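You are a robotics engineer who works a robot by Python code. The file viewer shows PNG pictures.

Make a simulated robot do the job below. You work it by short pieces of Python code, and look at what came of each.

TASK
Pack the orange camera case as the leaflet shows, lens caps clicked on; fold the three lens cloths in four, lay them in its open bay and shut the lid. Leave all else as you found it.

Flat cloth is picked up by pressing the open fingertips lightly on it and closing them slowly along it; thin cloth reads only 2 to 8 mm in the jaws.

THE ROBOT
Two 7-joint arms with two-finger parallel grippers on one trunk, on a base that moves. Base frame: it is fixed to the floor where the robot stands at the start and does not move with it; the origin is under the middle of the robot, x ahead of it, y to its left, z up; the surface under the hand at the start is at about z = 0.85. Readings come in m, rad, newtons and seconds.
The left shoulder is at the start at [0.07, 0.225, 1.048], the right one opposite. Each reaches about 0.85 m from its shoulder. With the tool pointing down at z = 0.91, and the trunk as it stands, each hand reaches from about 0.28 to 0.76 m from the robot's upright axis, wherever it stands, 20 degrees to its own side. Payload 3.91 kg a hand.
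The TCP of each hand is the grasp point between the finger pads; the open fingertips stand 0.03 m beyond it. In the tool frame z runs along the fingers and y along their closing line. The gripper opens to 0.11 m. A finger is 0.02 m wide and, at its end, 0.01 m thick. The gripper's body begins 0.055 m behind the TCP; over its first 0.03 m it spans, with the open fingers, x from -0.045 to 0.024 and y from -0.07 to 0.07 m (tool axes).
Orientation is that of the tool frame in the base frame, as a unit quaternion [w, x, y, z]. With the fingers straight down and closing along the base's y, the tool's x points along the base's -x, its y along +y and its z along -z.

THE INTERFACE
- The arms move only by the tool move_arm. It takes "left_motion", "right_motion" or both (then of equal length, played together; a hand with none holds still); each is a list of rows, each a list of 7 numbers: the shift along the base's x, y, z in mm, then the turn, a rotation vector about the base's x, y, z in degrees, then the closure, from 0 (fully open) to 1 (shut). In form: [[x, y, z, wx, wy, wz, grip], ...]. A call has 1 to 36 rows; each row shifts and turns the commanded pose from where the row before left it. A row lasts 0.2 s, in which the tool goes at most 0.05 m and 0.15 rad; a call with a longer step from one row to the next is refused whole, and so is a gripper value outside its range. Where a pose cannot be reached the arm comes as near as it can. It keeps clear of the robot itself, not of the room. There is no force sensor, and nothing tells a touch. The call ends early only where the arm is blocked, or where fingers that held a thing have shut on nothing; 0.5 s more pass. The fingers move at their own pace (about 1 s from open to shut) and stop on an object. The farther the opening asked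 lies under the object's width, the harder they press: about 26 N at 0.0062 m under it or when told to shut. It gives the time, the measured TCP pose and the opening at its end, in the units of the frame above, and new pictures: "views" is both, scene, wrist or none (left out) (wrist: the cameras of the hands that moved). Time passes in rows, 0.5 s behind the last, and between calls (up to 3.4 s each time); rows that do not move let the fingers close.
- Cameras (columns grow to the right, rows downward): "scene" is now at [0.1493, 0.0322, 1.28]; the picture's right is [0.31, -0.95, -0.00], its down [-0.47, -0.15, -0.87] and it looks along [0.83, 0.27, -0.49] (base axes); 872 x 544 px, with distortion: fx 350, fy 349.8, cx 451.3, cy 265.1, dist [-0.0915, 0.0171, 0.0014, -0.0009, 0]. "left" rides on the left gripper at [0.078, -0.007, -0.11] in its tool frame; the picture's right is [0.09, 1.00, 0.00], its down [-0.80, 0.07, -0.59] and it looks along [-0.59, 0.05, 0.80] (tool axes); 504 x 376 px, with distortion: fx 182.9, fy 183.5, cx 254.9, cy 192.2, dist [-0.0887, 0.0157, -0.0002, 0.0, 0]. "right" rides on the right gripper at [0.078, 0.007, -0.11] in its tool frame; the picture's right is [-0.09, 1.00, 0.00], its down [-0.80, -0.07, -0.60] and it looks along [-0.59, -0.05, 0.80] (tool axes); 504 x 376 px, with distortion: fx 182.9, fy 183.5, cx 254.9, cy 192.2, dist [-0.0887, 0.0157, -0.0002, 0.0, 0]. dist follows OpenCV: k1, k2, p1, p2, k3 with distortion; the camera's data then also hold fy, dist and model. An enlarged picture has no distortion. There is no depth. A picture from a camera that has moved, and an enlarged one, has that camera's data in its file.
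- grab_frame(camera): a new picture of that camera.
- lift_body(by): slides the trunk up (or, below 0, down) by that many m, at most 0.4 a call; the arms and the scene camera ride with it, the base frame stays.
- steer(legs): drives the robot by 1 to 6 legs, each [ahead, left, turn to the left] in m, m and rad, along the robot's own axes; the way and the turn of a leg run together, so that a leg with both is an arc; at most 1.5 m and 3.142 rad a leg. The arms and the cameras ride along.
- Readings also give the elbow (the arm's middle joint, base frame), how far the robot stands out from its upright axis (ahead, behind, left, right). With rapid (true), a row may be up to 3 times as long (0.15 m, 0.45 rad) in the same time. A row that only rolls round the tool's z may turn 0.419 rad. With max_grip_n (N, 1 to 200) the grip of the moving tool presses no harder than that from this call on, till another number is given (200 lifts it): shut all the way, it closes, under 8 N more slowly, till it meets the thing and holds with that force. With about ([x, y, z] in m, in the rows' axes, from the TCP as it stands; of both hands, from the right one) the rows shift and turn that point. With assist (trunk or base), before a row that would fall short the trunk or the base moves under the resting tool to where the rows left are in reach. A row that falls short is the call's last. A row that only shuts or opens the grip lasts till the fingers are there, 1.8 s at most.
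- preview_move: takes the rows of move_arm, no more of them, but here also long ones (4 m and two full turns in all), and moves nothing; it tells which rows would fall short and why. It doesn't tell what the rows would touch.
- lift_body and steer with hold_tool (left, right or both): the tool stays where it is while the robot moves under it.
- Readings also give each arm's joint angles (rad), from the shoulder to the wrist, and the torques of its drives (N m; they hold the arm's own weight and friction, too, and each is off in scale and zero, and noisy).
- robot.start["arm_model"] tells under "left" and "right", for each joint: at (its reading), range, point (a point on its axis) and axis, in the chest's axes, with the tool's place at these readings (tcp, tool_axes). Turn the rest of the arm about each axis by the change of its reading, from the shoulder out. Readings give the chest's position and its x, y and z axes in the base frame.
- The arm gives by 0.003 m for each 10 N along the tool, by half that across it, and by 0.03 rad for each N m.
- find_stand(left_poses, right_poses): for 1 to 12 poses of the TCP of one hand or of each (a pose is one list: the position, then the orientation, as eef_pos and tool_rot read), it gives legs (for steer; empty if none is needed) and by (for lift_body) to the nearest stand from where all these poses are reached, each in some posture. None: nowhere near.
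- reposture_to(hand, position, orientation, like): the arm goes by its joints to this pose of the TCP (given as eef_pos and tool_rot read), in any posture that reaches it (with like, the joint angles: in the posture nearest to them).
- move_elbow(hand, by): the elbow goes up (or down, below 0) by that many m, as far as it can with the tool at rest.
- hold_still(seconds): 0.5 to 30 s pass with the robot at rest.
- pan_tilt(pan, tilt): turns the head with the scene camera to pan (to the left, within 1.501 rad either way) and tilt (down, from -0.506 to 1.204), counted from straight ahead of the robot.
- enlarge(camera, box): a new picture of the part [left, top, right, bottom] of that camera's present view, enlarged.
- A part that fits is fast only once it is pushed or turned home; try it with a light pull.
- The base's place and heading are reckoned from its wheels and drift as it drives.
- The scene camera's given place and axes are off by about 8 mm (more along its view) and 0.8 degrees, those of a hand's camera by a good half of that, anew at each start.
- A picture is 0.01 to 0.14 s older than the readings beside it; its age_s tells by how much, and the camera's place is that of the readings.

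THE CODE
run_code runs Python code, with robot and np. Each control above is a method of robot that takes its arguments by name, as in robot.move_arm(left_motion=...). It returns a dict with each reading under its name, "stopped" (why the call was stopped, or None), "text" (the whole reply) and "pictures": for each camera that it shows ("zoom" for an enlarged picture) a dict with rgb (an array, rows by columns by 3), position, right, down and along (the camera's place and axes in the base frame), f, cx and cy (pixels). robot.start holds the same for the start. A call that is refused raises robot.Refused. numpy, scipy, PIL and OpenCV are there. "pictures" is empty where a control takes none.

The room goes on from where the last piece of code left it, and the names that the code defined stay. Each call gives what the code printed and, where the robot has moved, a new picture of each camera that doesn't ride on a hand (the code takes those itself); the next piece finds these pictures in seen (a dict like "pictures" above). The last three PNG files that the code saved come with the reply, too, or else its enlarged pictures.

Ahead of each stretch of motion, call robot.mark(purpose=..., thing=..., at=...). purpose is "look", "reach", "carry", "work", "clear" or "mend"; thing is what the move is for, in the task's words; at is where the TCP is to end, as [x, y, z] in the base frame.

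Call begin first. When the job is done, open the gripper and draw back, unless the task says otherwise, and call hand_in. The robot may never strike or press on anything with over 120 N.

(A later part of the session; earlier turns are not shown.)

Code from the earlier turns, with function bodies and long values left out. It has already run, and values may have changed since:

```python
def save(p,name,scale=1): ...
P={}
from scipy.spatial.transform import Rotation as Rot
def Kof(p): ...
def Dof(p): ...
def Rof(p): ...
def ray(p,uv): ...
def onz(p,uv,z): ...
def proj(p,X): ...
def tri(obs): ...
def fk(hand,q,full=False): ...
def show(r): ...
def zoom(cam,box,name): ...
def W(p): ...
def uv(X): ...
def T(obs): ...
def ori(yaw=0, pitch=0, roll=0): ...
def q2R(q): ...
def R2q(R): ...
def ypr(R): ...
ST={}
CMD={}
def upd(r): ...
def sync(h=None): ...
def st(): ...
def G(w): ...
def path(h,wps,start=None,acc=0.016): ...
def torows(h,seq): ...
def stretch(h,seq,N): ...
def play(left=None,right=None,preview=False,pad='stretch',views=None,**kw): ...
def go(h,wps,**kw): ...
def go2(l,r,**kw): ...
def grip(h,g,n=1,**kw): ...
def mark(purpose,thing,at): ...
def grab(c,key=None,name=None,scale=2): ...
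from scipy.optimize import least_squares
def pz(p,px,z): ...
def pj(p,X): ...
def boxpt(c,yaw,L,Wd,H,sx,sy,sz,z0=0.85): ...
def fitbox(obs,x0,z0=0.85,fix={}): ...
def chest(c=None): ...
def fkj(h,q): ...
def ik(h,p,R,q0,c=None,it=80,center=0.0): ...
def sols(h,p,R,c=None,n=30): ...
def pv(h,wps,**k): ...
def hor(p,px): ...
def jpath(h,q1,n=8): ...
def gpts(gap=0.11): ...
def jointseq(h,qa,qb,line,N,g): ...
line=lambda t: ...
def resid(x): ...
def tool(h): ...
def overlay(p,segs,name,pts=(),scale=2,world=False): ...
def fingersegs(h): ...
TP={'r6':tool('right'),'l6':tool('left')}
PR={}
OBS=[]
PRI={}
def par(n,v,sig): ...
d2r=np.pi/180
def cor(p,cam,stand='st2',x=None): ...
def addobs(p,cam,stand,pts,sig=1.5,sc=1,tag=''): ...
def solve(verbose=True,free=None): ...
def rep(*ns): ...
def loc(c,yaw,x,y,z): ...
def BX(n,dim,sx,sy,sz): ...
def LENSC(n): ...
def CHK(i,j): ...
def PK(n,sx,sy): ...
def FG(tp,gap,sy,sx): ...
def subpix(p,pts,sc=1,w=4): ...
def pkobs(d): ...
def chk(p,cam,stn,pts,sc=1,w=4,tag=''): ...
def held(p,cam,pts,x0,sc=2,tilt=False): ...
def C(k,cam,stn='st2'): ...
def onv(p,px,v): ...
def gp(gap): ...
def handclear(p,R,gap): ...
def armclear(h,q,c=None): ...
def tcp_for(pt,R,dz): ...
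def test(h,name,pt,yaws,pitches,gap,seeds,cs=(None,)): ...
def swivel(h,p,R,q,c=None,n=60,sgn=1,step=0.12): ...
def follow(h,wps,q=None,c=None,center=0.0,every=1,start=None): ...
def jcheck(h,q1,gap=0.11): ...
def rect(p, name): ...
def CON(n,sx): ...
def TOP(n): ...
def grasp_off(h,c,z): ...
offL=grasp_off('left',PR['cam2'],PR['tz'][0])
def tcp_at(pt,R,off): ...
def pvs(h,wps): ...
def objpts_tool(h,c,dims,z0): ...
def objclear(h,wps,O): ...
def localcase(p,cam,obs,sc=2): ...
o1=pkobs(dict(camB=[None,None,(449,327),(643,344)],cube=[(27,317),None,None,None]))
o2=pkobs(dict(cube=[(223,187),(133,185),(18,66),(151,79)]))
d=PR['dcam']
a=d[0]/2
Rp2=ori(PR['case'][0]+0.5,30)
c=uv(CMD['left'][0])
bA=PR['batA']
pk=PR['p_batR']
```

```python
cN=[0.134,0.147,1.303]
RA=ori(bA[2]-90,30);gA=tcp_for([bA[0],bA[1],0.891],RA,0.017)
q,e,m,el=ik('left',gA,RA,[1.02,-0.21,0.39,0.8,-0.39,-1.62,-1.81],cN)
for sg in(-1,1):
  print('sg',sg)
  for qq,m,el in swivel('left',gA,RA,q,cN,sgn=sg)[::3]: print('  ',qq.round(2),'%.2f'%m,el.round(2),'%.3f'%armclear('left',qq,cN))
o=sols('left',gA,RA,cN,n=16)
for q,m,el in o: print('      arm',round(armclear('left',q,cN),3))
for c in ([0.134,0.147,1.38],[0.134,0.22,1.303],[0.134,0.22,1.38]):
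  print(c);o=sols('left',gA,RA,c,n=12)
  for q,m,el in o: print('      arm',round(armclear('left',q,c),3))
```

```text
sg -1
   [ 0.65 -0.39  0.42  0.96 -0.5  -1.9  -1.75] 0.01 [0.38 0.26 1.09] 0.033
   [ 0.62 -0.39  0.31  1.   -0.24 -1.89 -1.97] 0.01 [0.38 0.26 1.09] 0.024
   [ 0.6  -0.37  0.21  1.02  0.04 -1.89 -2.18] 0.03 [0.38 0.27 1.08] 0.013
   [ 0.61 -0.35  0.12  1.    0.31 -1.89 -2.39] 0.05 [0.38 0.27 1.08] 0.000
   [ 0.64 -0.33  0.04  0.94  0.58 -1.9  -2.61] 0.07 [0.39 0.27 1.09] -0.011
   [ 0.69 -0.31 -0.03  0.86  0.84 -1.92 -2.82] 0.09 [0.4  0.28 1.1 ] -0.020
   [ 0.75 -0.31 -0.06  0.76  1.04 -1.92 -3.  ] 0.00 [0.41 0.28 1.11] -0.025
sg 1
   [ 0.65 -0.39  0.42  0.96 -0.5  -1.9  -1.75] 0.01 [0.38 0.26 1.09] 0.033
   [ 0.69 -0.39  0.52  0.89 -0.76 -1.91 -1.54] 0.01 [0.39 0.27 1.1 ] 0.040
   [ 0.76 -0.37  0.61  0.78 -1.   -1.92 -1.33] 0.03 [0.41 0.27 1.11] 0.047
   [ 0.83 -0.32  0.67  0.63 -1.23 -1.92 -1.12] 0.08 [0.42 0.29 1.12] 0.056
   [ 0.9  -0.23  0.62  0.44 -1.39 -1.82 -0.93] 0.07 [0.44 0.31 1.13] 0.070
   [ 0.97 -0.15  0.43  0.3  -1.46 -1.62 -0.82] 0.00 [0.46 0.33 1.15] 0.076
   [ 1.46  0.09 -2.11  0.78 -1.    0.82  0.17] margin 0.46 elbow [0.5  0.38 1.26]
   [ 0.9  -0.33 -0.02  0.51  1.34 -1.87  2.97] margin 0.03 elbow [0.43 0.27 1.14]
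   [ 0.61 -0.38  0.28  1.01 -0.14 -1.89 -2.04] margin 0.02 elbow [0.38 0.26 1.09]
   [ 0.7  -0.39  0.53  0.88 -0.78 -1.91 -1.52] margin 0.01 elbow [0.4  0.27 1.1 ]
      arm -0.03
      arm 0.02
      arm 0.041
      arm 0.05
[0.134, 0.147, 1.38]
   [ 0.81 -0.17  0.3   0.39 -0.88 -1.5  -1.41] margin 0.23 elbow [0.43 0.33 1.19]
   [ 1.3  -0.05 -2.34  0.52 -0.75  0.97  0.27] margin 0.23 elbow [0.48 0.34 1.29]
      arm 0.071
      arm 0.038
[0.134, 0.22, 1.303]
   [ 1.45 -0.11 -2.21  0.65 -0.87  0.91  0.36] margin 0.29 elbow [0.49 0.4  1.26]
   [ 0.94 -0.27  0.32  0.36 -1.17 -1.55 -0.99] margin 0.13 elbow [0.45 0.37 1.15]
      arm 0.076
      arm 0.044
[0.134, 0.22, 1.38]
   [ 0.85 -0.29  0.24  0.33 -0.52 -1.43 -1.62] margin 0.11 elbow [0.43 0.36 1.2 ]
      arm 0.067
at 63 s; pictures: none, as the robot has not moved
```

```python
print(armclear('left',[1.46,0.09,-2.11,0.78,-1.,0.82,0.17],cN))
wl=[dict(d=[-0.012,0,0.06],b=0.03,v=0.03),dict(p=[0.48,0.27,0.99],R=ori(-5,35),b=0.05),dict(p=[0.53,0.36,0.99],R=ori(-15,38),g=G(0.078))]
t=pvs('left',wl);print(t,np.min([handclear(uv(p),R,.07)[:3] for p,R,g in path('left',wl)],0))
if 'every' in t:
    go('left',wl)
    mark('reach','battery behind the lid',gA)
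    r=robot.steer(legs=[[0.06,0,0]]);upd(r);sync();st()
    for mid,Rm_ in (([0.70,0.33,0.99],ori(-110,20)),([0.66,0.36,1.0],ori(-90,15)),([0.66,0.36,1.0],ori(-60,20))):
        q,e,m,el=ik('left',mid,Rm_,[1.46,0.4,-1.9,1.2,-1.1,0.5,0.4]);print(mid,e,m,el.round(2));jcheck('left',q,0.078)
```

```text
0.04951300901527503
every row is in reach [0.0339 0.1796 0.0023]
left [0.5896 0.3603 0.9905] ypr [-14.9  37.7  -0.3] gap 0.0775 err mm [0. 0. 0.] q [0.002, 0.768, -0.113, 2.211, -1.159, -0.864, 1.518] elbow [0.22 0.58 1.09]
right [ 0.4897 -0.3801  0.9903] ypr [-15.2  -0.2   0.1] gap 0.0585 err mm [0. 0. 0.] q [1.812, 1.63, -1.95, 1.674, -1.435, -0.026, 1.883] elbow [ 0.2  -0.38  1.3 ]
t 68.9 stopped None chest [0.1334 0.1482 1.3031]
[0.7, 0.33, 0.99] 1.4661730996955427e-05 0.27810151245938175 [0.46 0.51 1.32]
[ 1.64  0.55 -1.94  1.15 -1.19  0.52  0.3 ] min [0.42 0.15 0.9 ] max [0.79 0.47 1.21] clear [0.001 0.091 0.012 0.052]
[0.66, 0.36, 1.0] 2.033304652241704e-05 0.25537576618230395 [0.42 0.58 1.31]
[ 1.62  0.81 -1.79  1.51 -1.21  0.24  0.72] min [0.42 0.19 0.94] max [0.73 0.49 1.22] clear [0.001 0.148 0.049 0.086]
[0.66, 0.36, 1.0] 1.3480334214043016e-06 0.3558347817738603 [0.39 0.61 1.29]
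[ 1.49  0.96 -1.64  1.68 -1.11  0.06  1.24] min [0.42 0.21 0.95] max [0.73 0.49 1.22] clear [0.011 0.174 0.077 0.109]
at 69 s; pictures: scene
```

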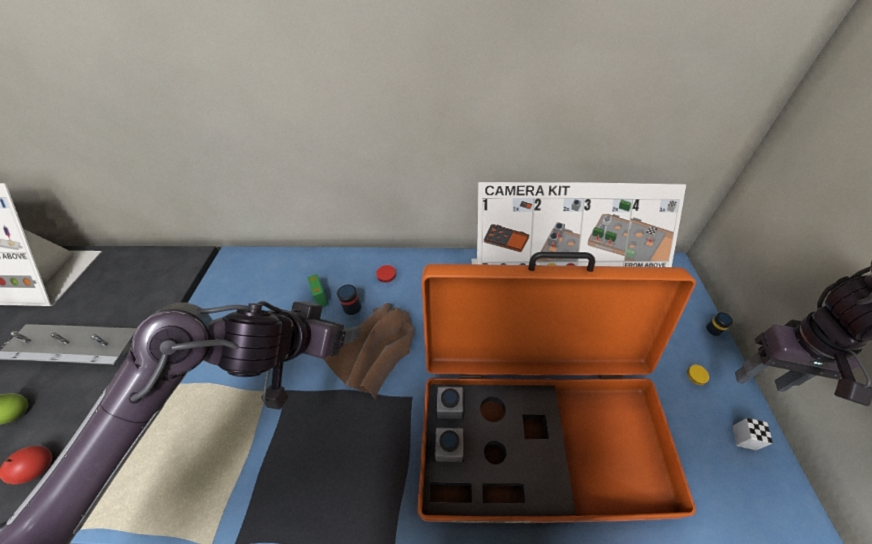

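```python
P['s18']=grab('scene');P['z18pk']=zoom('scene',[415,375,595,520],'z1');P['z18cube']=zoom('scene',[680,355,790,460],'z2')
P['zr18']=zoom('right',[190,20,320,200],'z3');save(P['zr18'],'z3',2)
preA=gA+[0.02,0.04,0.055]
wl=[dict(p=[0.66,0.35,1.0],R=ori(-65,25),b=0.05),dict(p=[0.72,0.29,0.985],R=ori(-120,25),b=0.04),dict(p=preA,R=RA)]
print(pvs('left',wl+[dict(p=gA)]));q=follow('left',wl+[dict(p=gA)],every=2);print(armclear('left',q))
print(np.min([handclear(uv(p),R,.078)[:3] for p,R,g in path('left',wl+[dict(p=gA)])],0))
```

```text
every row is in reach
    [0.593 0.36  0.991] [ 0.04  0.77 -0.13  2.17 -1.19 -0.83  1.49] e0.000 m0.27 [0.23 0.58 1.09]
    [0.61  0.357 0.993] [ 0.2   0.77 -0.18  2.05 -1.33 -0.68  1.38] e0.000 m0.14 [0.26 0.58 1.09]
    [0.631 0.354 0.996] [ 0.4   0.74 -0.27  1.87 -1.47 -0.54  1.2 ] e0.000 m0.00 [0.3  0.57 1.11]
    [0.651 0.351 0.999] [ 0.69  0.81 -0.56  1.69 -1.47 -0.33  1.03] e0.000 m0.00 [0.35 0.58 1.15]
    [0.669 0.341 0.998] [ 0.93  0.78 -0.82  1.5  -1.47 -0.16  0.79] e0.000 m0.00 [0.39 0.57 1.18]
    [0.685 0.325 0.994] [ 1.12  0.7  -1.04  1.29 -1.47 -0.01  0.52] e0.000 m0.00 [0.42 0.55 1.21]
    [0.701 0.309 0.99 ] [ 1.3   0.56 -1.29  1.05 -1.47  0.17  0.24] e0.001 m0.00 [0.46 0.52 1.24]
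    [0.715 0.291 0.985] [ 1.46  0.34 -1.62  0.74 -1.47  0.43 -0.08] e0.001 m0.00 [0.49 0.45 1.27]
    [0.701 0.228 0.962] [ 1.45  0.08 -1.82  0.49 -1.47  0.67 -0.26] e0.000 m0.00 [0.5  0.38 1.26]
    [0.681 0.184 0.915] [ 1.35  0.01 -1.79  0.48 -1.37  0.61 -0.2 ] e0.000 m0.09 [0.49 0.36 1.23]
0.0570184242890647
[0.0217 0.0302 0.0834]
at 69 s; pictures: scene, z1.png, z2.png, z3.png
```

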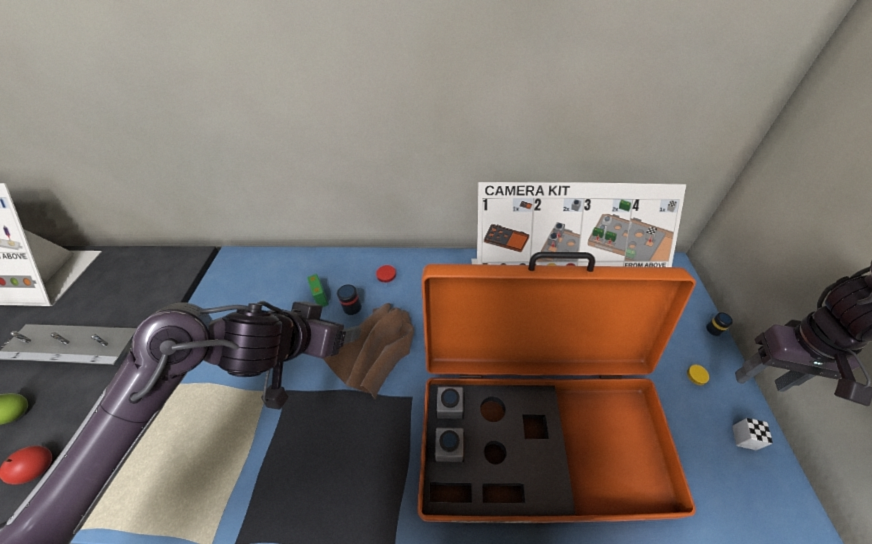

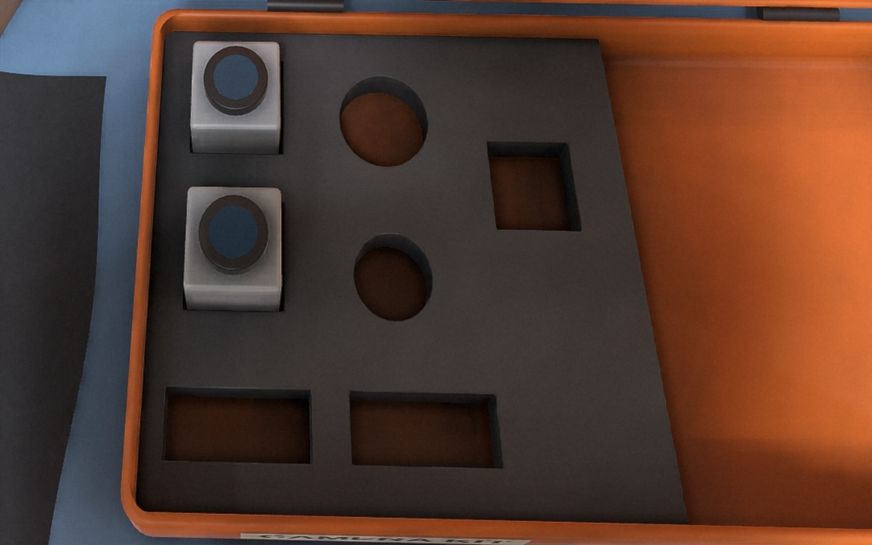

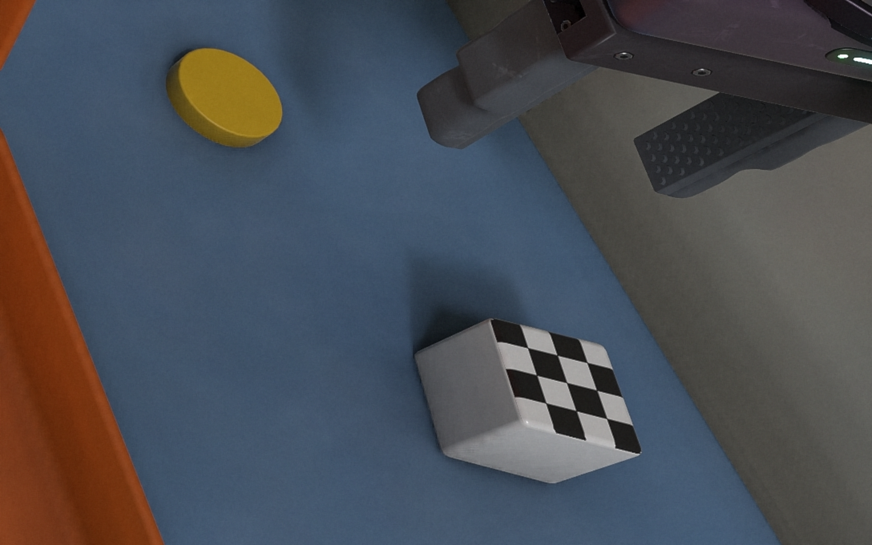

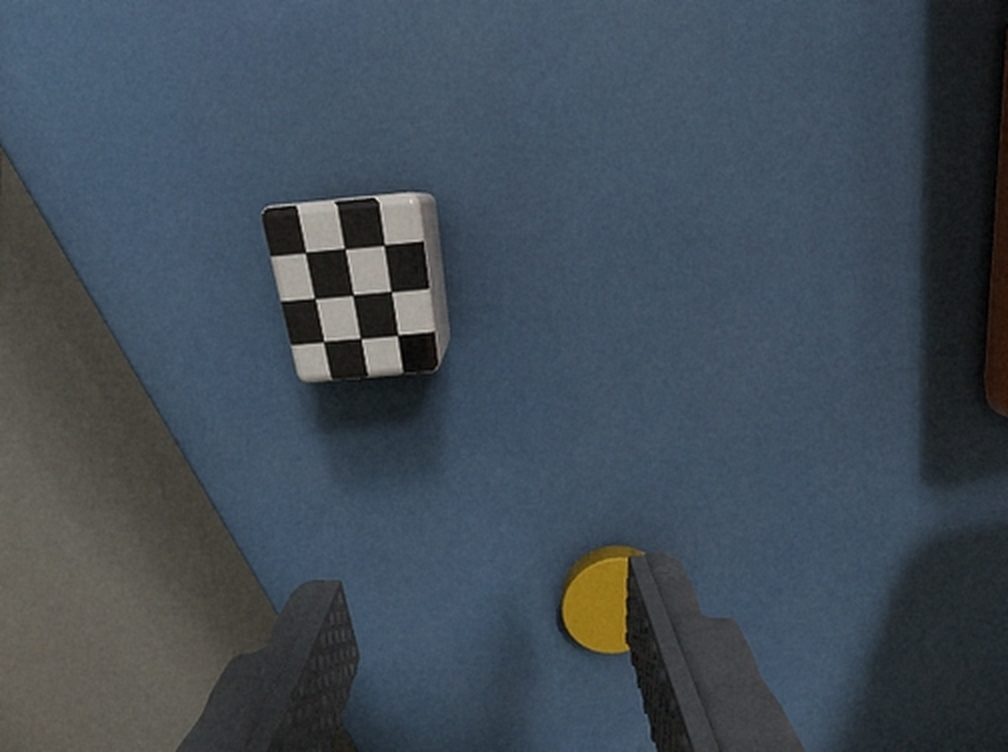

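```python
par('st3',np.zeros(3),[1e-5,1e-5,1e-5]);PRI['st2'][1][:]=[.003,.003,.3*d2r];CUR='st3'
_cor=cor
def cor(p,cam,stand='cur',x=None): return _cor(p,cam,CUR if stand=='cur' else stand,x)
addobs(P['z18pk'],'scene','st3',pkobs(dict(cube=[(486,141),(569,143),(582,231),(496,229)],batL=[(165,387),(311,390),(312,464),(163,461)],batR=[(349,391),(496,394),(503,469),(352,465)],camF=[None,None,(284,311),(183,309)],camB=[None,None,(283,154),(189,153)])),1.2,tag='z18pk')
chk(P['z18cube'],'scene','st3',[(528,348),(557,355),(587,362),(537,375),(567,383),(597,390),(546,403),(577,411),(607,419)],tag='z18chk')
chk(P['zr18'],'right','st3',[(399,336),(361,339),(323,342),(392,292),(353,295),(315,298),(385,245),(345,249),(305,252)],sc=2,tag='r18chk')
solve();rep('st2','cube','dcube','batA','p_batR','p_batL','p_cube','case')
bA=PR['batA'];RA=ori(bA[2]-90,30);gA=tcp_for([bA[0],bA[1],0.891],RA,0.017);preA=gA+[0.02,0.035,0.05]
wl=[dict(p=[0.66,0.35,1.0],R=ori(-65,25),b=0.05),dict(p=[0.72,0.29,0.985],R=ori(-120,25),b=0.04),dict(p=preA,R=RA)]
t=pvs('left',wl+[dict(p=gA)]);print(t)
if 'every' in t:
    go('left',wl);st();print(armclear('left',ST['left_joint angles']))
    TP['l19']=tool('left');grab('left','l19','left');P['zl19']=zoom('left',[150,60,360,217],'z1');save(P['zl19'],'z1',2)
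```

```text
rms: z3pk 0.6 z6pk 0.4 z6chk 0.4 z3chk 0.5 r6chk 0.5 r6cube 1.1 r3 1.0 z6l 1.6 z3l 0.6 r6cam 0.7 r6f 1.1 l6f 0.8 l5b 1.1 l5c 1.3 r7cam 1.5 r7f 0.8 r9pk 0.5 r11pk 0.6 l13 1.1 l13con 0.3 l5con 0.6 l5conB 0.8 l13conB 0.5 s13conB 0.8 l13lens 0.6 l5lens 0.9 s13lens 1.4 l14 1.1 l14f 0.8 l15 1.9 l16 0.7 l16n 0.5 z18pk 0.5 z18chk 0.5 r18chk 0.5
st2 [-0.0015  0.0004 -0.0005] sd [0.0002 0.0003 0.0006]
cube [  0.4293  -0.3939 -15.2773] sd [0.0003 0.0002 0.329 ]
dcube [0.0352 0.037  0.0452 0.0095] sd [0.0007 0.0005 0.0006 0.0001]
batA [  0.6713   0.1712 -38.3652] sd [0.0004 0.0007 0.3785]
p_batR [0.3574 0.0677 0.0272 0.0658] sd [0.0003 0.0003 0.0002 0.0003]
p_batL [0.3596 0.1501 0.0272 0.0651] sd [0.0003 0.0003 0.0002 0.0002]
p_cube [0.4583 0.0029 0.041  0.0414] sd [0.0003 0.0003 0.0003 0.0003]
case [-1.3031  0.8786] sd [0.1046 0.0007]
every row is in reach
left [0.6975 0.2126 0.9555] ypr [-128.5   29.9    0.3] gap 0.0775 err mm [ 0.9 -0.3 -0.2] q [1.485, 0.119, -1.93, 0.66, -1.314, 0.754, -0.101] elbow [0.5  0.39 1.27]
right [ 0.4892 -0.3804  0.9904] ypr [-15.2  -0.1   0.1] gap 0.0585 err mm [-0.5 -0.3  0.1] q [1.81, 1.632, -1.953, 1.679, -1.428, -0.03, 1.885] elbow [ 0.2  -0.38  1.3 ]
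t 73.6 stopped None chest [0.134  0.1469 1.3055]
0.10271317166229997
at 74 s; pictures: scene, left.png, z1.png
```

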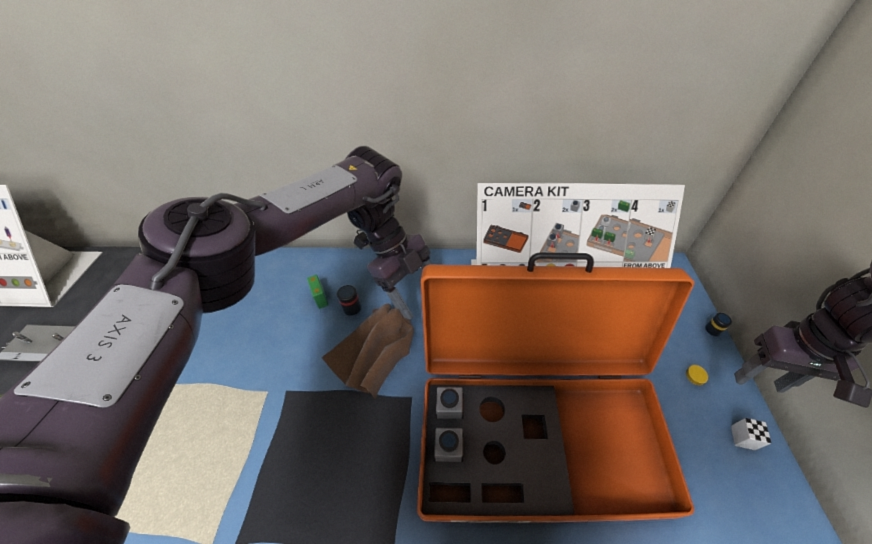

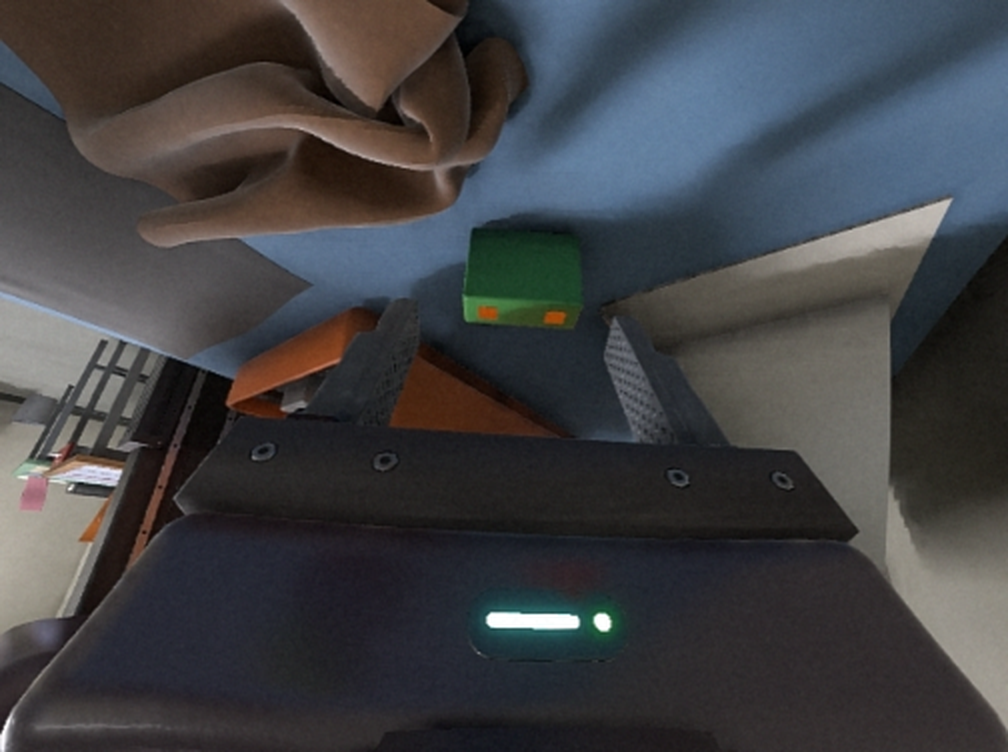

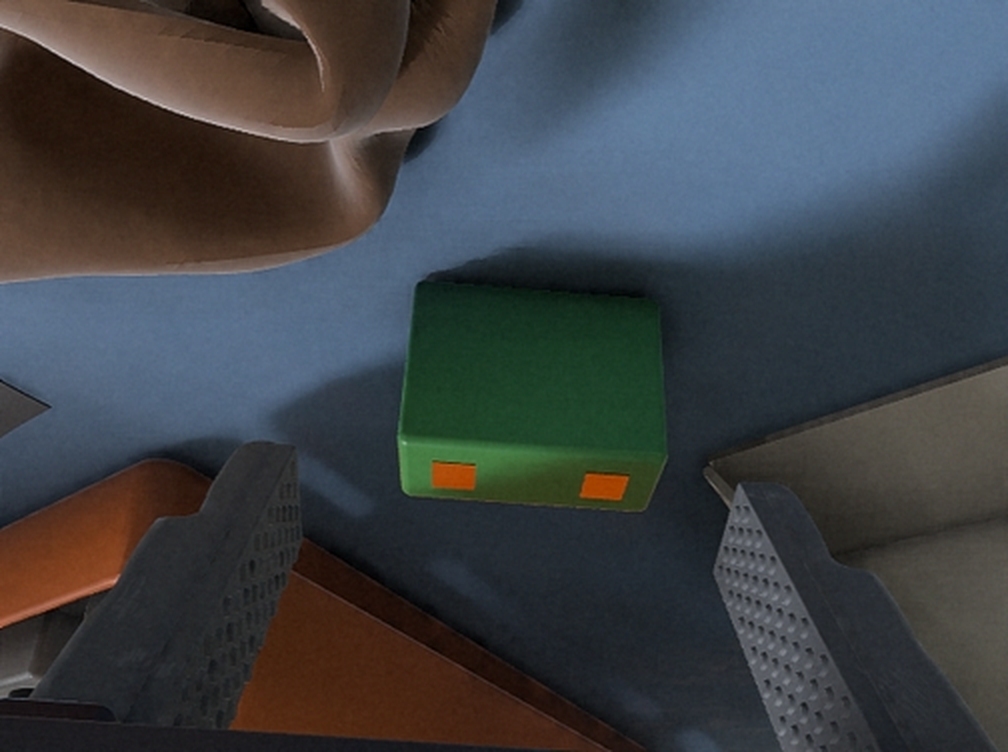

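```python
addobs(P['zl19'],'left','st3',[(px,BX('batA','dbat',*c)) for px,c in [((415,279),(-1,1,0)),((660,297),(1,1,0)),((397,440),(-1,1,1)),((668,459),(1,1,1)),((402,496),(-1,-1,1)),((648,514),(1,-1,1))]],1.5,sc=2,tag='l19')
addobs(P['zl19'],'left','st3',[((453,476),CON('batA',-1)),((605,487),CON('batA',1))],1,sc=2,tag='l19con')
solve(False);rep('batA','dbat','c_left','tz')
bA=PR['batA'];RA=ori(bA[2]-90,30);gA=tcp_for([bA[0],bA[1],0.892],RA,0.017)
go('left',[dict(p=gA+[0.004,0.005,0.018],R=RA,g=G(0.075),v=0.025,b=0.01),dict(p=gA,v=0.02)]);st()
grip('left',1.0);st()
TP['l20']=tool('left');P['zl20']=zoom('left',[150,60,360,217],'z1');save(P['zl20'],'z1',2)
offL=grasp_off('left',bA,PR['tz'][0]);print(offL);O=objpts_tool('left',bA,PR['dbat'],0.85)
```

```text
batA [  0.6713   0.1702 -38.2201] sd [0.0003 0.0003 0.3431]
dbat [0.0609 0.0229 0.0478] sd [0.0004 0.0003 0.0005]
c_left [-0.9  2.3  9. ] [-0.23 -0.14  0.1 ] sd [0.3 0.6 0.4] [0.07 0.07 0.08]
tz [0.8504] sd [0.0007]
left [0.6759 0.1765 0.9061] ypr [-128.2   29.9    0.1] gap 0.0749 err mm [-0.6 -0.3 -0.6] q [1.412, 0.096, -1.943, 0.733, -1.162, 0.693, 0.04] elbow [0.49 0.39 1.25]
right [ 0.4892 -0.3802  0.9905] ypr [-15.2  -0.1   0.1] gap 0.0585 err mm [-0.4 -0.1  0.2] q [1.815, 1.634, -1.948, 1.681, -1.436, -0.03, 1.887] elbow [ 0.2  -0.38  1.3 ]
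t 74.9 stopped None chest [0.1339 0.1468 1.3032]
left [0.6765 0.1756 0.9062] ypr [-128.2   29.9   -0.1] gap 0.0616 err mm [-0.1 -1.2 -0.5] q [1.412, 0.084, -1.951, 0.717, -1.164, 0.703, 0.038] elbow [0.49 0.38 1.25]
right [ 0.4892 -0.3803  0.9905] ypr [-15.2  -0.1   0.1] gap 0.0585 err mm [-0.5 -0.2  0.2] q [1.813, 1.634, -1.948, 1.681, -1.436, -0.03, 1.887] elbow [ 0.2  -0.38  1.3 ]
t 76.0 stopped None chest [0.1339 0.1468 1.3032]
[ 0.0213 -0.0006  0.0521]
at 76 s; pictures: scene, z1.png
```

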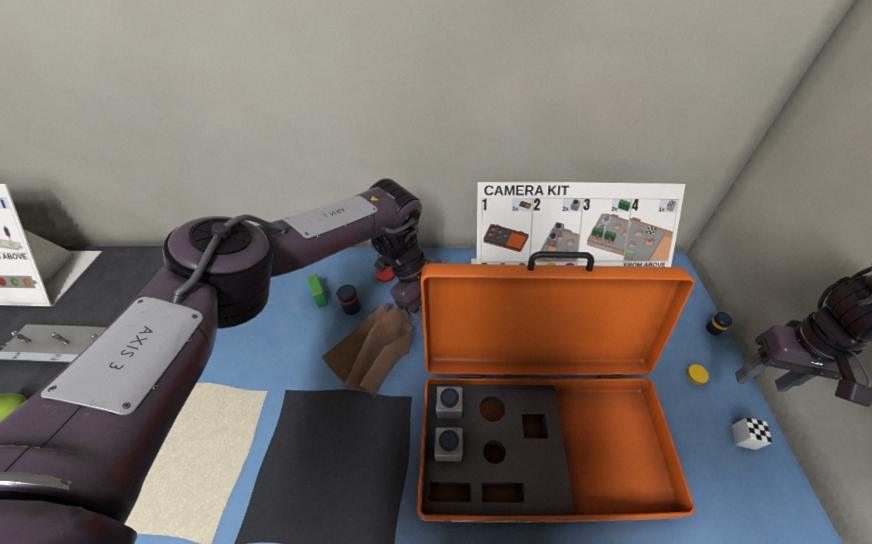

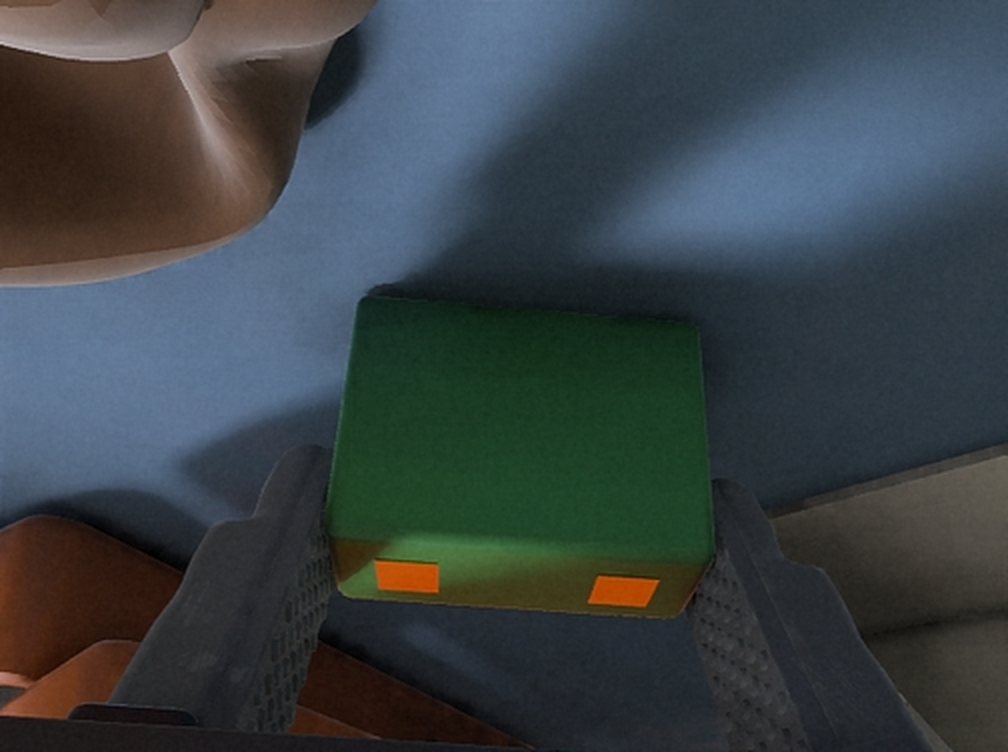

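```python
offL[1]=0;pk=PR['p_batR'];Rp=ori(PR['case'][0]-180,30)
hov=tcp_at([pk[0],pk[1],0.893],Rp,offL);fin=tcp_at([pk[0],pk[1],0.857],Rp,offL)
mark('carry','battery',fin)
wl=[dict(d=[0.018,0.03,0.07],b=0.03,v=0.03),dict(p=[0.67,0.32,0.99],R=ori(-130,22),b=0.06),dict(p=[0.46,0.30,0.995],R=ori(-150,20),b=0.1),dict(p=hov+[0,0,0.045],R=Rp,b=0.025),dict(p=hov,v=0.025)]
t=pvs('left',wl+[dict(p=fin)]);print(t);oc=objclear('left',wl,O);hc=np.min([handclear(uv(p),R,.062)[:3] for p,R,g in path('left',wl)],0);print(oc.min(0),hc,oc[:,3].round(3))
if 'every row' in t and hc[:2].min()>0.018 and oc[:,:2].min()>0.018:
    go('left',wl);st()
    TP['l21']=tool('left');grab('left','l21','left');P['zl21']=zoom('left',[130,30,390,225],'z1');save(P['zl21'],'z1',2)
```

```text
every row is in reach
[0.058  0.0516 0.024  0.8648] [0.0249 0.0421 0.0334] [0.865 0.891 0.913 0.924 0.928 0.931 0.933 0.934 0.935 0.935 0.936 0.936 0.936 0.937 0.937 0.937 0.927 0.905 0.893]
left [0.3654 0.0667 0.9488] ypr [178.6  30.1   0.2] gap 0.0616 err mm [ 0.3 -0.6  0. ] q [1.522, -0.052, -1.904, 1.688, -1.168, 0.431, 0.15] elbow [0.5  0.34 1.28]
right [ 0.4892 -0.3804  0.9904] ypr [-15.2  -0.1   0.1] gap 0.0585 err mm [-0.5 -0.3  0.1] q [1.778, 1.63, -1.911, 1.681, -1.438, -0.028, 1.89] elbow [ 0.2  -0.38  1.3 ]
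t 81.0 stopped None chest [0.1329 0.146  1.302 ]
at 81 s; pictures: scene, left.png, z1.png
```

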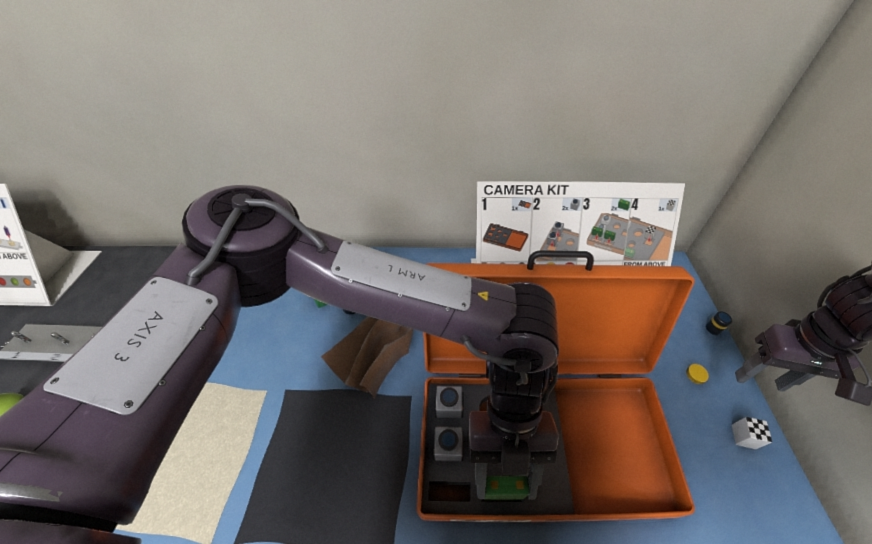

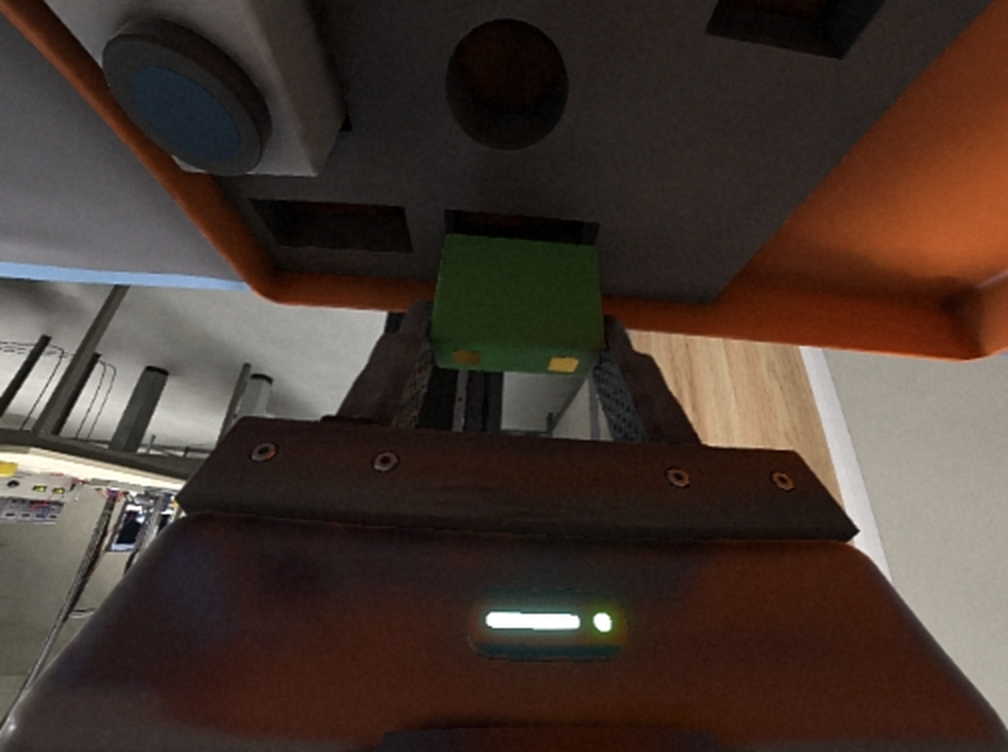

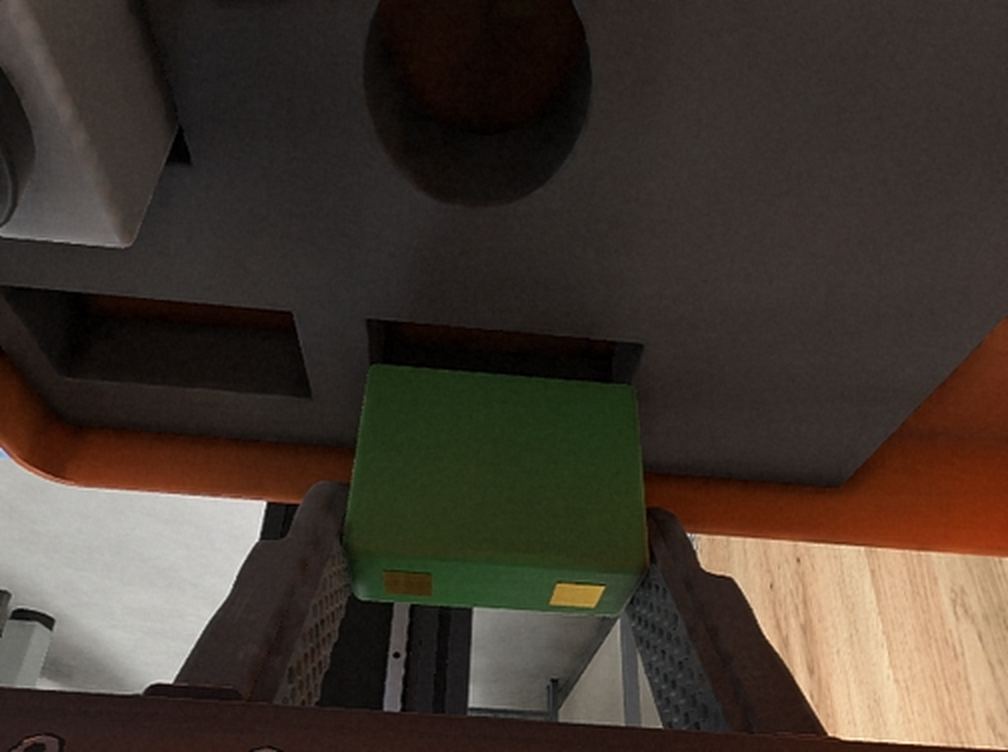

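```python
o1=pkobs(dict(batR=[(366,319),(644,343),None,None],batL=[None,(293,312),(312,397),(64,376)],camF=[None,None,(191,165),None]))
d1=localcase(P['zl21'],'left',o1);addobs(P['zl21'],'left','st3',o1,1.0,sc=2,tag='l21')
d=PR['dbat'];a,b=d[0]/2,d[1]/2;cn=PR['dcon']
hp=held(P['zl21'],'left',[((370,363),(-a,b,0)),((634,385),(a,b,0)),((408,583),(-cn[0],0,d[2]+cn[1])),((577,595),(cn[0],0,d[2]+cn[1]))],[.357,.067,-91,.893],tilt=True)
print(uv(TP['l21'][0]+TP['l21'][1].apply(offL)))
dd=pk[:2]+d1[:2]-hp[:2];print('move',dd*1000,'yaw',PR['case'][0]-90-hp[2])
def insert(h,dd,dyaw,dz,dz1=0.011):
    c=uv(CMD[h][0]);R=Rot.from_euler('z',dyaw,degrees=True)*CMD[h][1]
    go(h,[dict(p=c+[dd[0],dd[1],-dz1],R=R,v=0.015,b=0.003),dict(p=c+[dd[0],dd[1],-dz],v=0.013)]);st()
if np.abs(dd).max()<0.003:
    insert('left',dd,0.5*(PR['case'][0]-90-hp[2]),0.893-0.8555)
    print(uv(tool('left')[0]+tool('left')[1].apply(offL)))
    save(zoom('left',[130,30,390,225],'z1'),'z1',2)
```

```text
case shift mm [-2.8 -2.2 -0. ] rms 0.45
held [  0.3568   0.0654 -91.6451   0.8922   0.4767   0.1528] rms 0.39
[0.3577 0.0667 0.8931]
move [-2.0257 -0.2343] yaw 0.3274373997091118
left [0.3634 0.0666 0.9146] ypr [178.5  30.2   0. ] gap 0.0616 err mm [ 0.3 -0.4  3.3] q [1.463, -0.082, -1.969, 1.621, -1.131, 0.394, 0.108] elbow [0.49 0.33 1.26]
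right [ 0.4887 -0.3797  0.9909] ypr [-15.2  -0.1   0.1] gap 0.0585 err mm [-1.   0.4  0.6] q [1.778, 1.63, -1.913, 1.681, -1.436, -0.026, 1.888] elbow [ 0.2  -0.38  1.3 ]
t 82.2 stopped None chest [0.1319 0.1469 1.3023]
[0.3556 0.0668 0.8589]
at 82 s; pictures: scene, z1.png
```

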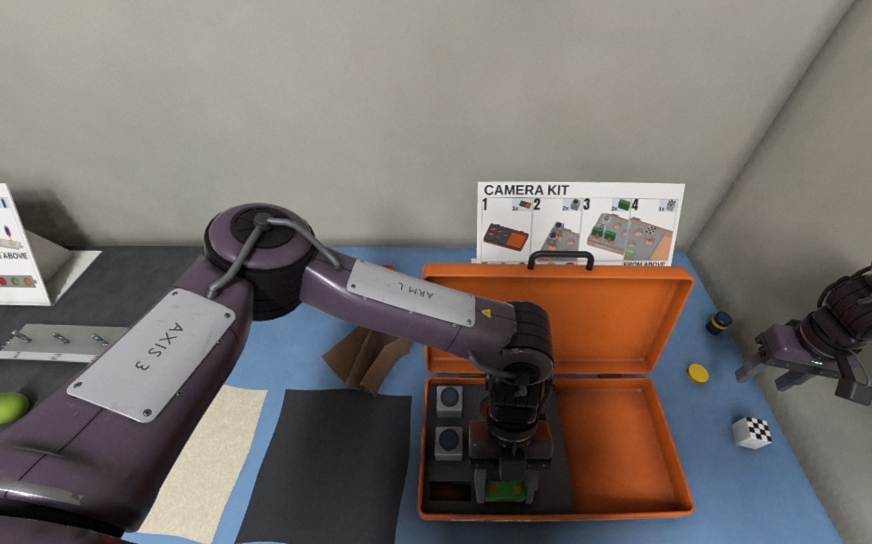

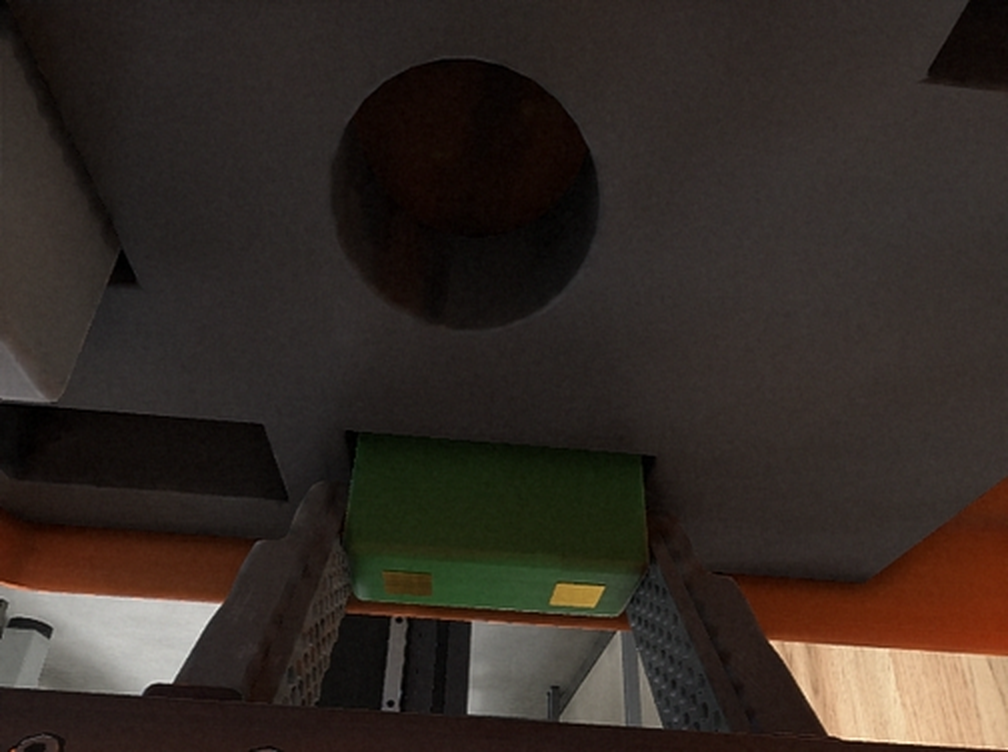

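```python
OBS[:]=[o for o in OBS if o['tag']!='l21']
def release(h,w,dz=0.0025,n=3):
    c=uv(CMD[h][0]);play(**{h:[(W(c+[0,0,dz]),CMD[h][1],G(w))]*n})
mark('clear','battery',[0.38,0.1,0.99]);release('left',0.070);st()
bB=PR['batB'];RB=ori(bB[2]-180,0);gB=np.array([bB[0],bB[1],0.907]);print(bB)
mark('reach','second battery',gB)
wl=[dict(d=[0.01,0,0.075],b=0.035,v=0.035),dict(p=[0.44,0.30,1.0],R=ori(-170,10),b=0.1),dict(p=gB+[-0.03,-0.02,0.085],R=RB,g=G(0.045),b=0.03),dict(p=gB+[0,0,0.05],v=0.025)]
t=pvs('left',wl+[dict(p=gB)]);hc=np.min([handclear(uv(p),R,.07)[:3] for p,R,g in path('left',wl)],0);print(t,hc)
if 'every row' in t and hc[:2].min()>0.018:
    go('left',wl);st()
    TP['l22']=tool('left');grab('left','l22','left');P['zl22']=zoom('left',[170,70,350,205],'z1');save(P['zl22'],'z1',2)
```

```text
left [0.3637 0.0662 0.9128] ypr [178.8  30.3  -0. ] gap 0.0695 err mm [ 0.6 -0.8 -1. ] q [1.459, -0.08, -1.969, 1.62, -1.129, 0.393, 0.11] elbow [0.49 0.33 1.26]
right [ 0.4892 -0.3805  0.9903] ypr [-15.2  -0.1   0.1] gap 0.0585 err mm [-0.4 -0.4  0. ] q [1.778, 1.63, -1.911, 1.681, -1.44, -0.028, 1.89] elbow [ 0.2  -0.38  1.3 ]
t 82.9 stopped None chest [0.133  0.1457 1.3018]
[ 0.7594  0.4517 27.5086]
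every row is in reach [0.0453 0.2131 0.0203]
left [0.7592 0.4512 0.9557] ypr [-152.5   -0.1   -0.2] gap 0.0456 err mm [-0.2 -0.4 -1.3] q [1.635, 0.429, -2.166, 0.827, -1.168, 0.415, -0.627] elbow [0.48 0.49 1.31]
right [ 0.4891 -0.3803  0.9905] ypr [-15.2  -0.1   0.1] gap 0.0585 err mm [-0.6 -0.1  0.2] q [1.777, 1.634, -1.913, 1.677, -1.433, -0.026, 1.883] elbow [ 0.2  -0.38  1.3 ]
t 87.9 stopped None chest [0.1339 0.148  1.3032]
at 88 s; pictures: scene, left.png, z1.png
```

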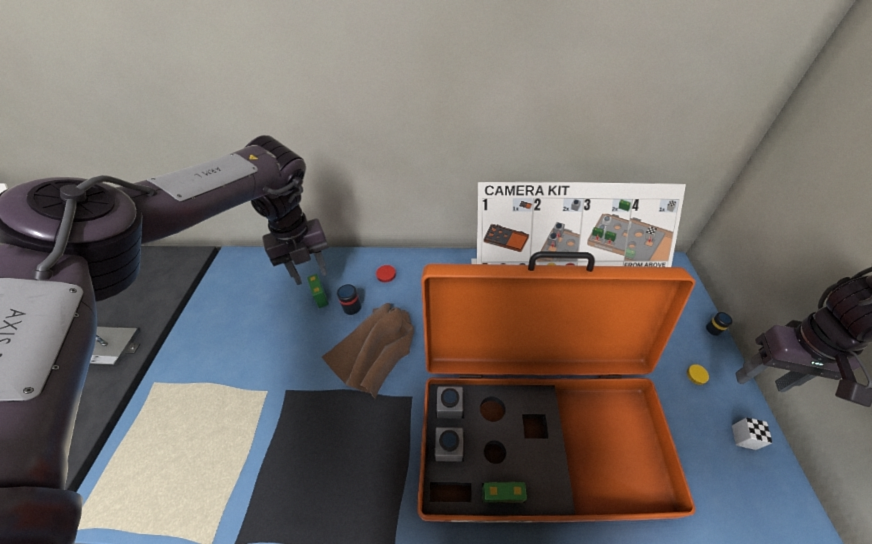

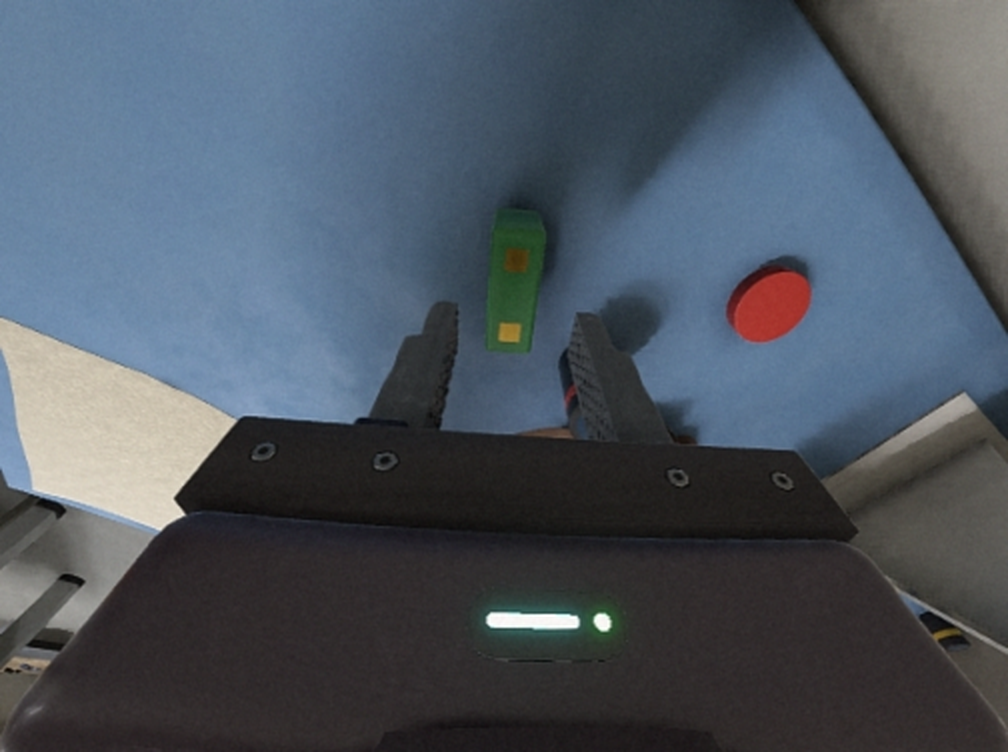

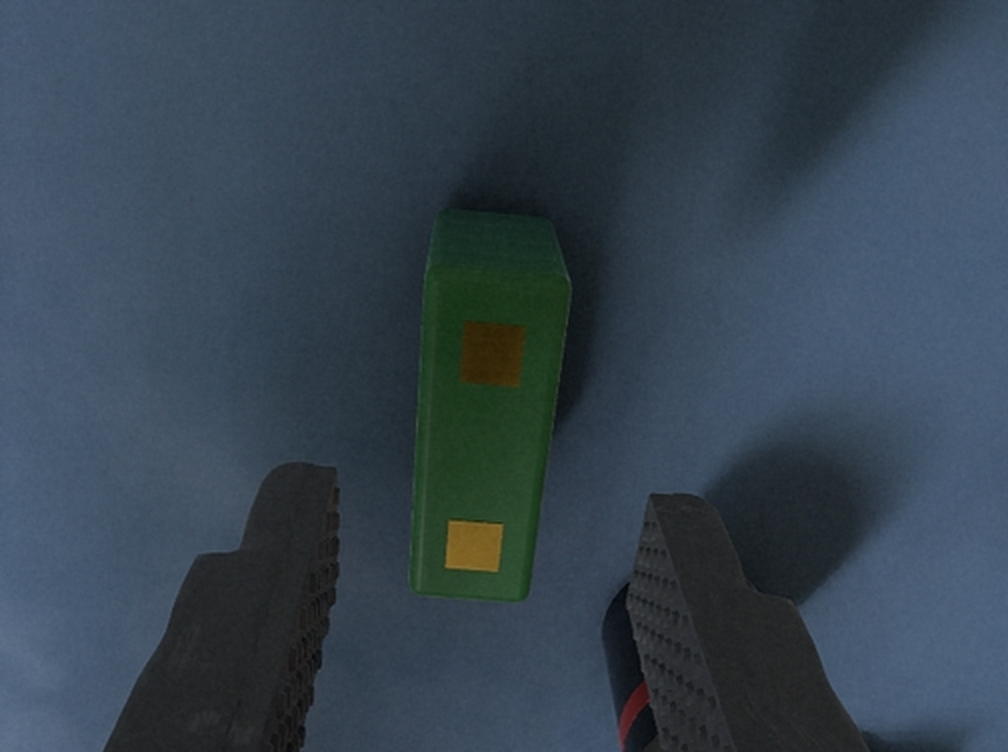

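```python
P['zl22cap']=zoom('left',[345,115,425,185],'z2');save(P['zl22cap'],'z2',2)
d=PR['dbat'];a,b=d[0]/2,d[1]/2
hb=held(P['zl22'],'left',[((492,354),(cn[0],0,d[2]+cn[1])),((473,546),(-cn[0],0,d[2]+cn[1])),((437,208),(a,b,0)),((552,215),(a,-b,0)),((408,596),(-a,b,d[2])),((529,603),(-a,-b,d[2]))],[.76,.452,27.5,.8505])
gB=np.array([hb[0],hb[1],0.909]);RB=ori(hb[2]-180,0)
go('left',[dict(p=gB+[0,0,0.025],R=RB,g=G(0.04),v=0.025,b=0.005),dict(p=gB,v=0.02)])
grip('left',1.0);st()
offL=grasp_off('left',hb,PR['tz'][0]);print(offL);offL[1]=0;O=objpts_tool('left',hb,PR['dbat'],0.85)
pk=PR['p_batL'];Rp=ori(PR['case'][0]-90,0);sh=np.array([-0.0015,-0.001,0])
hov=tcp_at(np.array([pk[0],pk[1],0.895])+sh,Rp,offL);fin=tcp_at([pk[0],pk[1],0.857],Rp,offL)
mark('carry','second battery',fin)
wl=[dict(d=[-0.01,0,0.085],b=0.04,v=0.035),dict(p=[0.46,0.32,0.995],R=ori(-110,0),b=0.1),dict(p=hov+[0,0,0.04],R=Rp,b=0.025),dict(p=hov,v=0.025)]
t=pvs('left',wl+[dict(p=fin)]);print(t);oc=objclear('left',wl,O);hc=np.min([handclear(uv(p),R,.03)[:3] for p,R,g in path('left',wl)],0);print(oc.min(0),hc,oc[:,3].round(3))
if 'every row' in t and hc[:2].min()>0.018 and oc[:,:2].min()>0.018 and 0.02<ST['left_finger_gap']<0.026:
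    go('left',wl);st()
    TP['l23']=tool('left');grab('left','l23','left');P['zl23']=zoom('left',[130,60,370,240],'z1');save(P['zl23'],'z1',2)
```

```text
held [ 0.7598  0.4516 27.7164  0.8507 -0.0432 -0.0027] rms 0.58
left [0.7596 0.4515 0.9083] ypr [-152.6    0.1   -0. ] gap 0.0236 err mm [-0.2 -0.1 -0.7] q [1.525, 0.374, -2.183, 0.709, -1.094, 0.431, -0.641] elbow [0.48 0.47 1.28]
right [ 0.4892 -0.3802  0.9905] ypr [-15.2  -0.1   0.1] gap 0.0585 err mm [-0.4 -0.1  0.2] q [1.777, 1.634, -1.913, 1.677, -1.433, -0.026, 1.883] elbow [ 0.2  -0.38  1.3 ]
t 90.0 stopped None chest [0.134  0.1479 1.3032]
[0.0004 0.0001 0.0579]
every row is in reach
[0.1147 0.2817 0.0174 0.8656] [0.0765 0.257  0.025 ] [0.866 0.895 0.922 0.935 0.936 0.936 0.936 0.936 0.936 0.936 0.936 0.936 0.936 0.935 0.935 0.926 0.906 0.895]
left [0.3586 0.1477 0.9524] ypr [-91.6   0.1  -0.2] gap 0.0236 err mm [ 0.3 -0.8 -0.5] q [1.662, 0.063, -1.967, 2.218, -1.196, -0.161, 2.075] elbow [0.5  0.38 1.32]
right [ 0.4892 -0.3804  0.9905] ypr [-15.2  -0.1   0.1] gap 0.0585 err mm [-0.5 -0.3  0.2] q [1.777, 1.628, -1.913, 1.679, -1.436, -0.026, 1.888] elbow [ 0.2  -0.38  1.3 ]
t 94.8 stopped None chest [0.1326 0.1464 1.3026]
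at 95 s; pictures: scene, z2.png, left.png, z1.png
```

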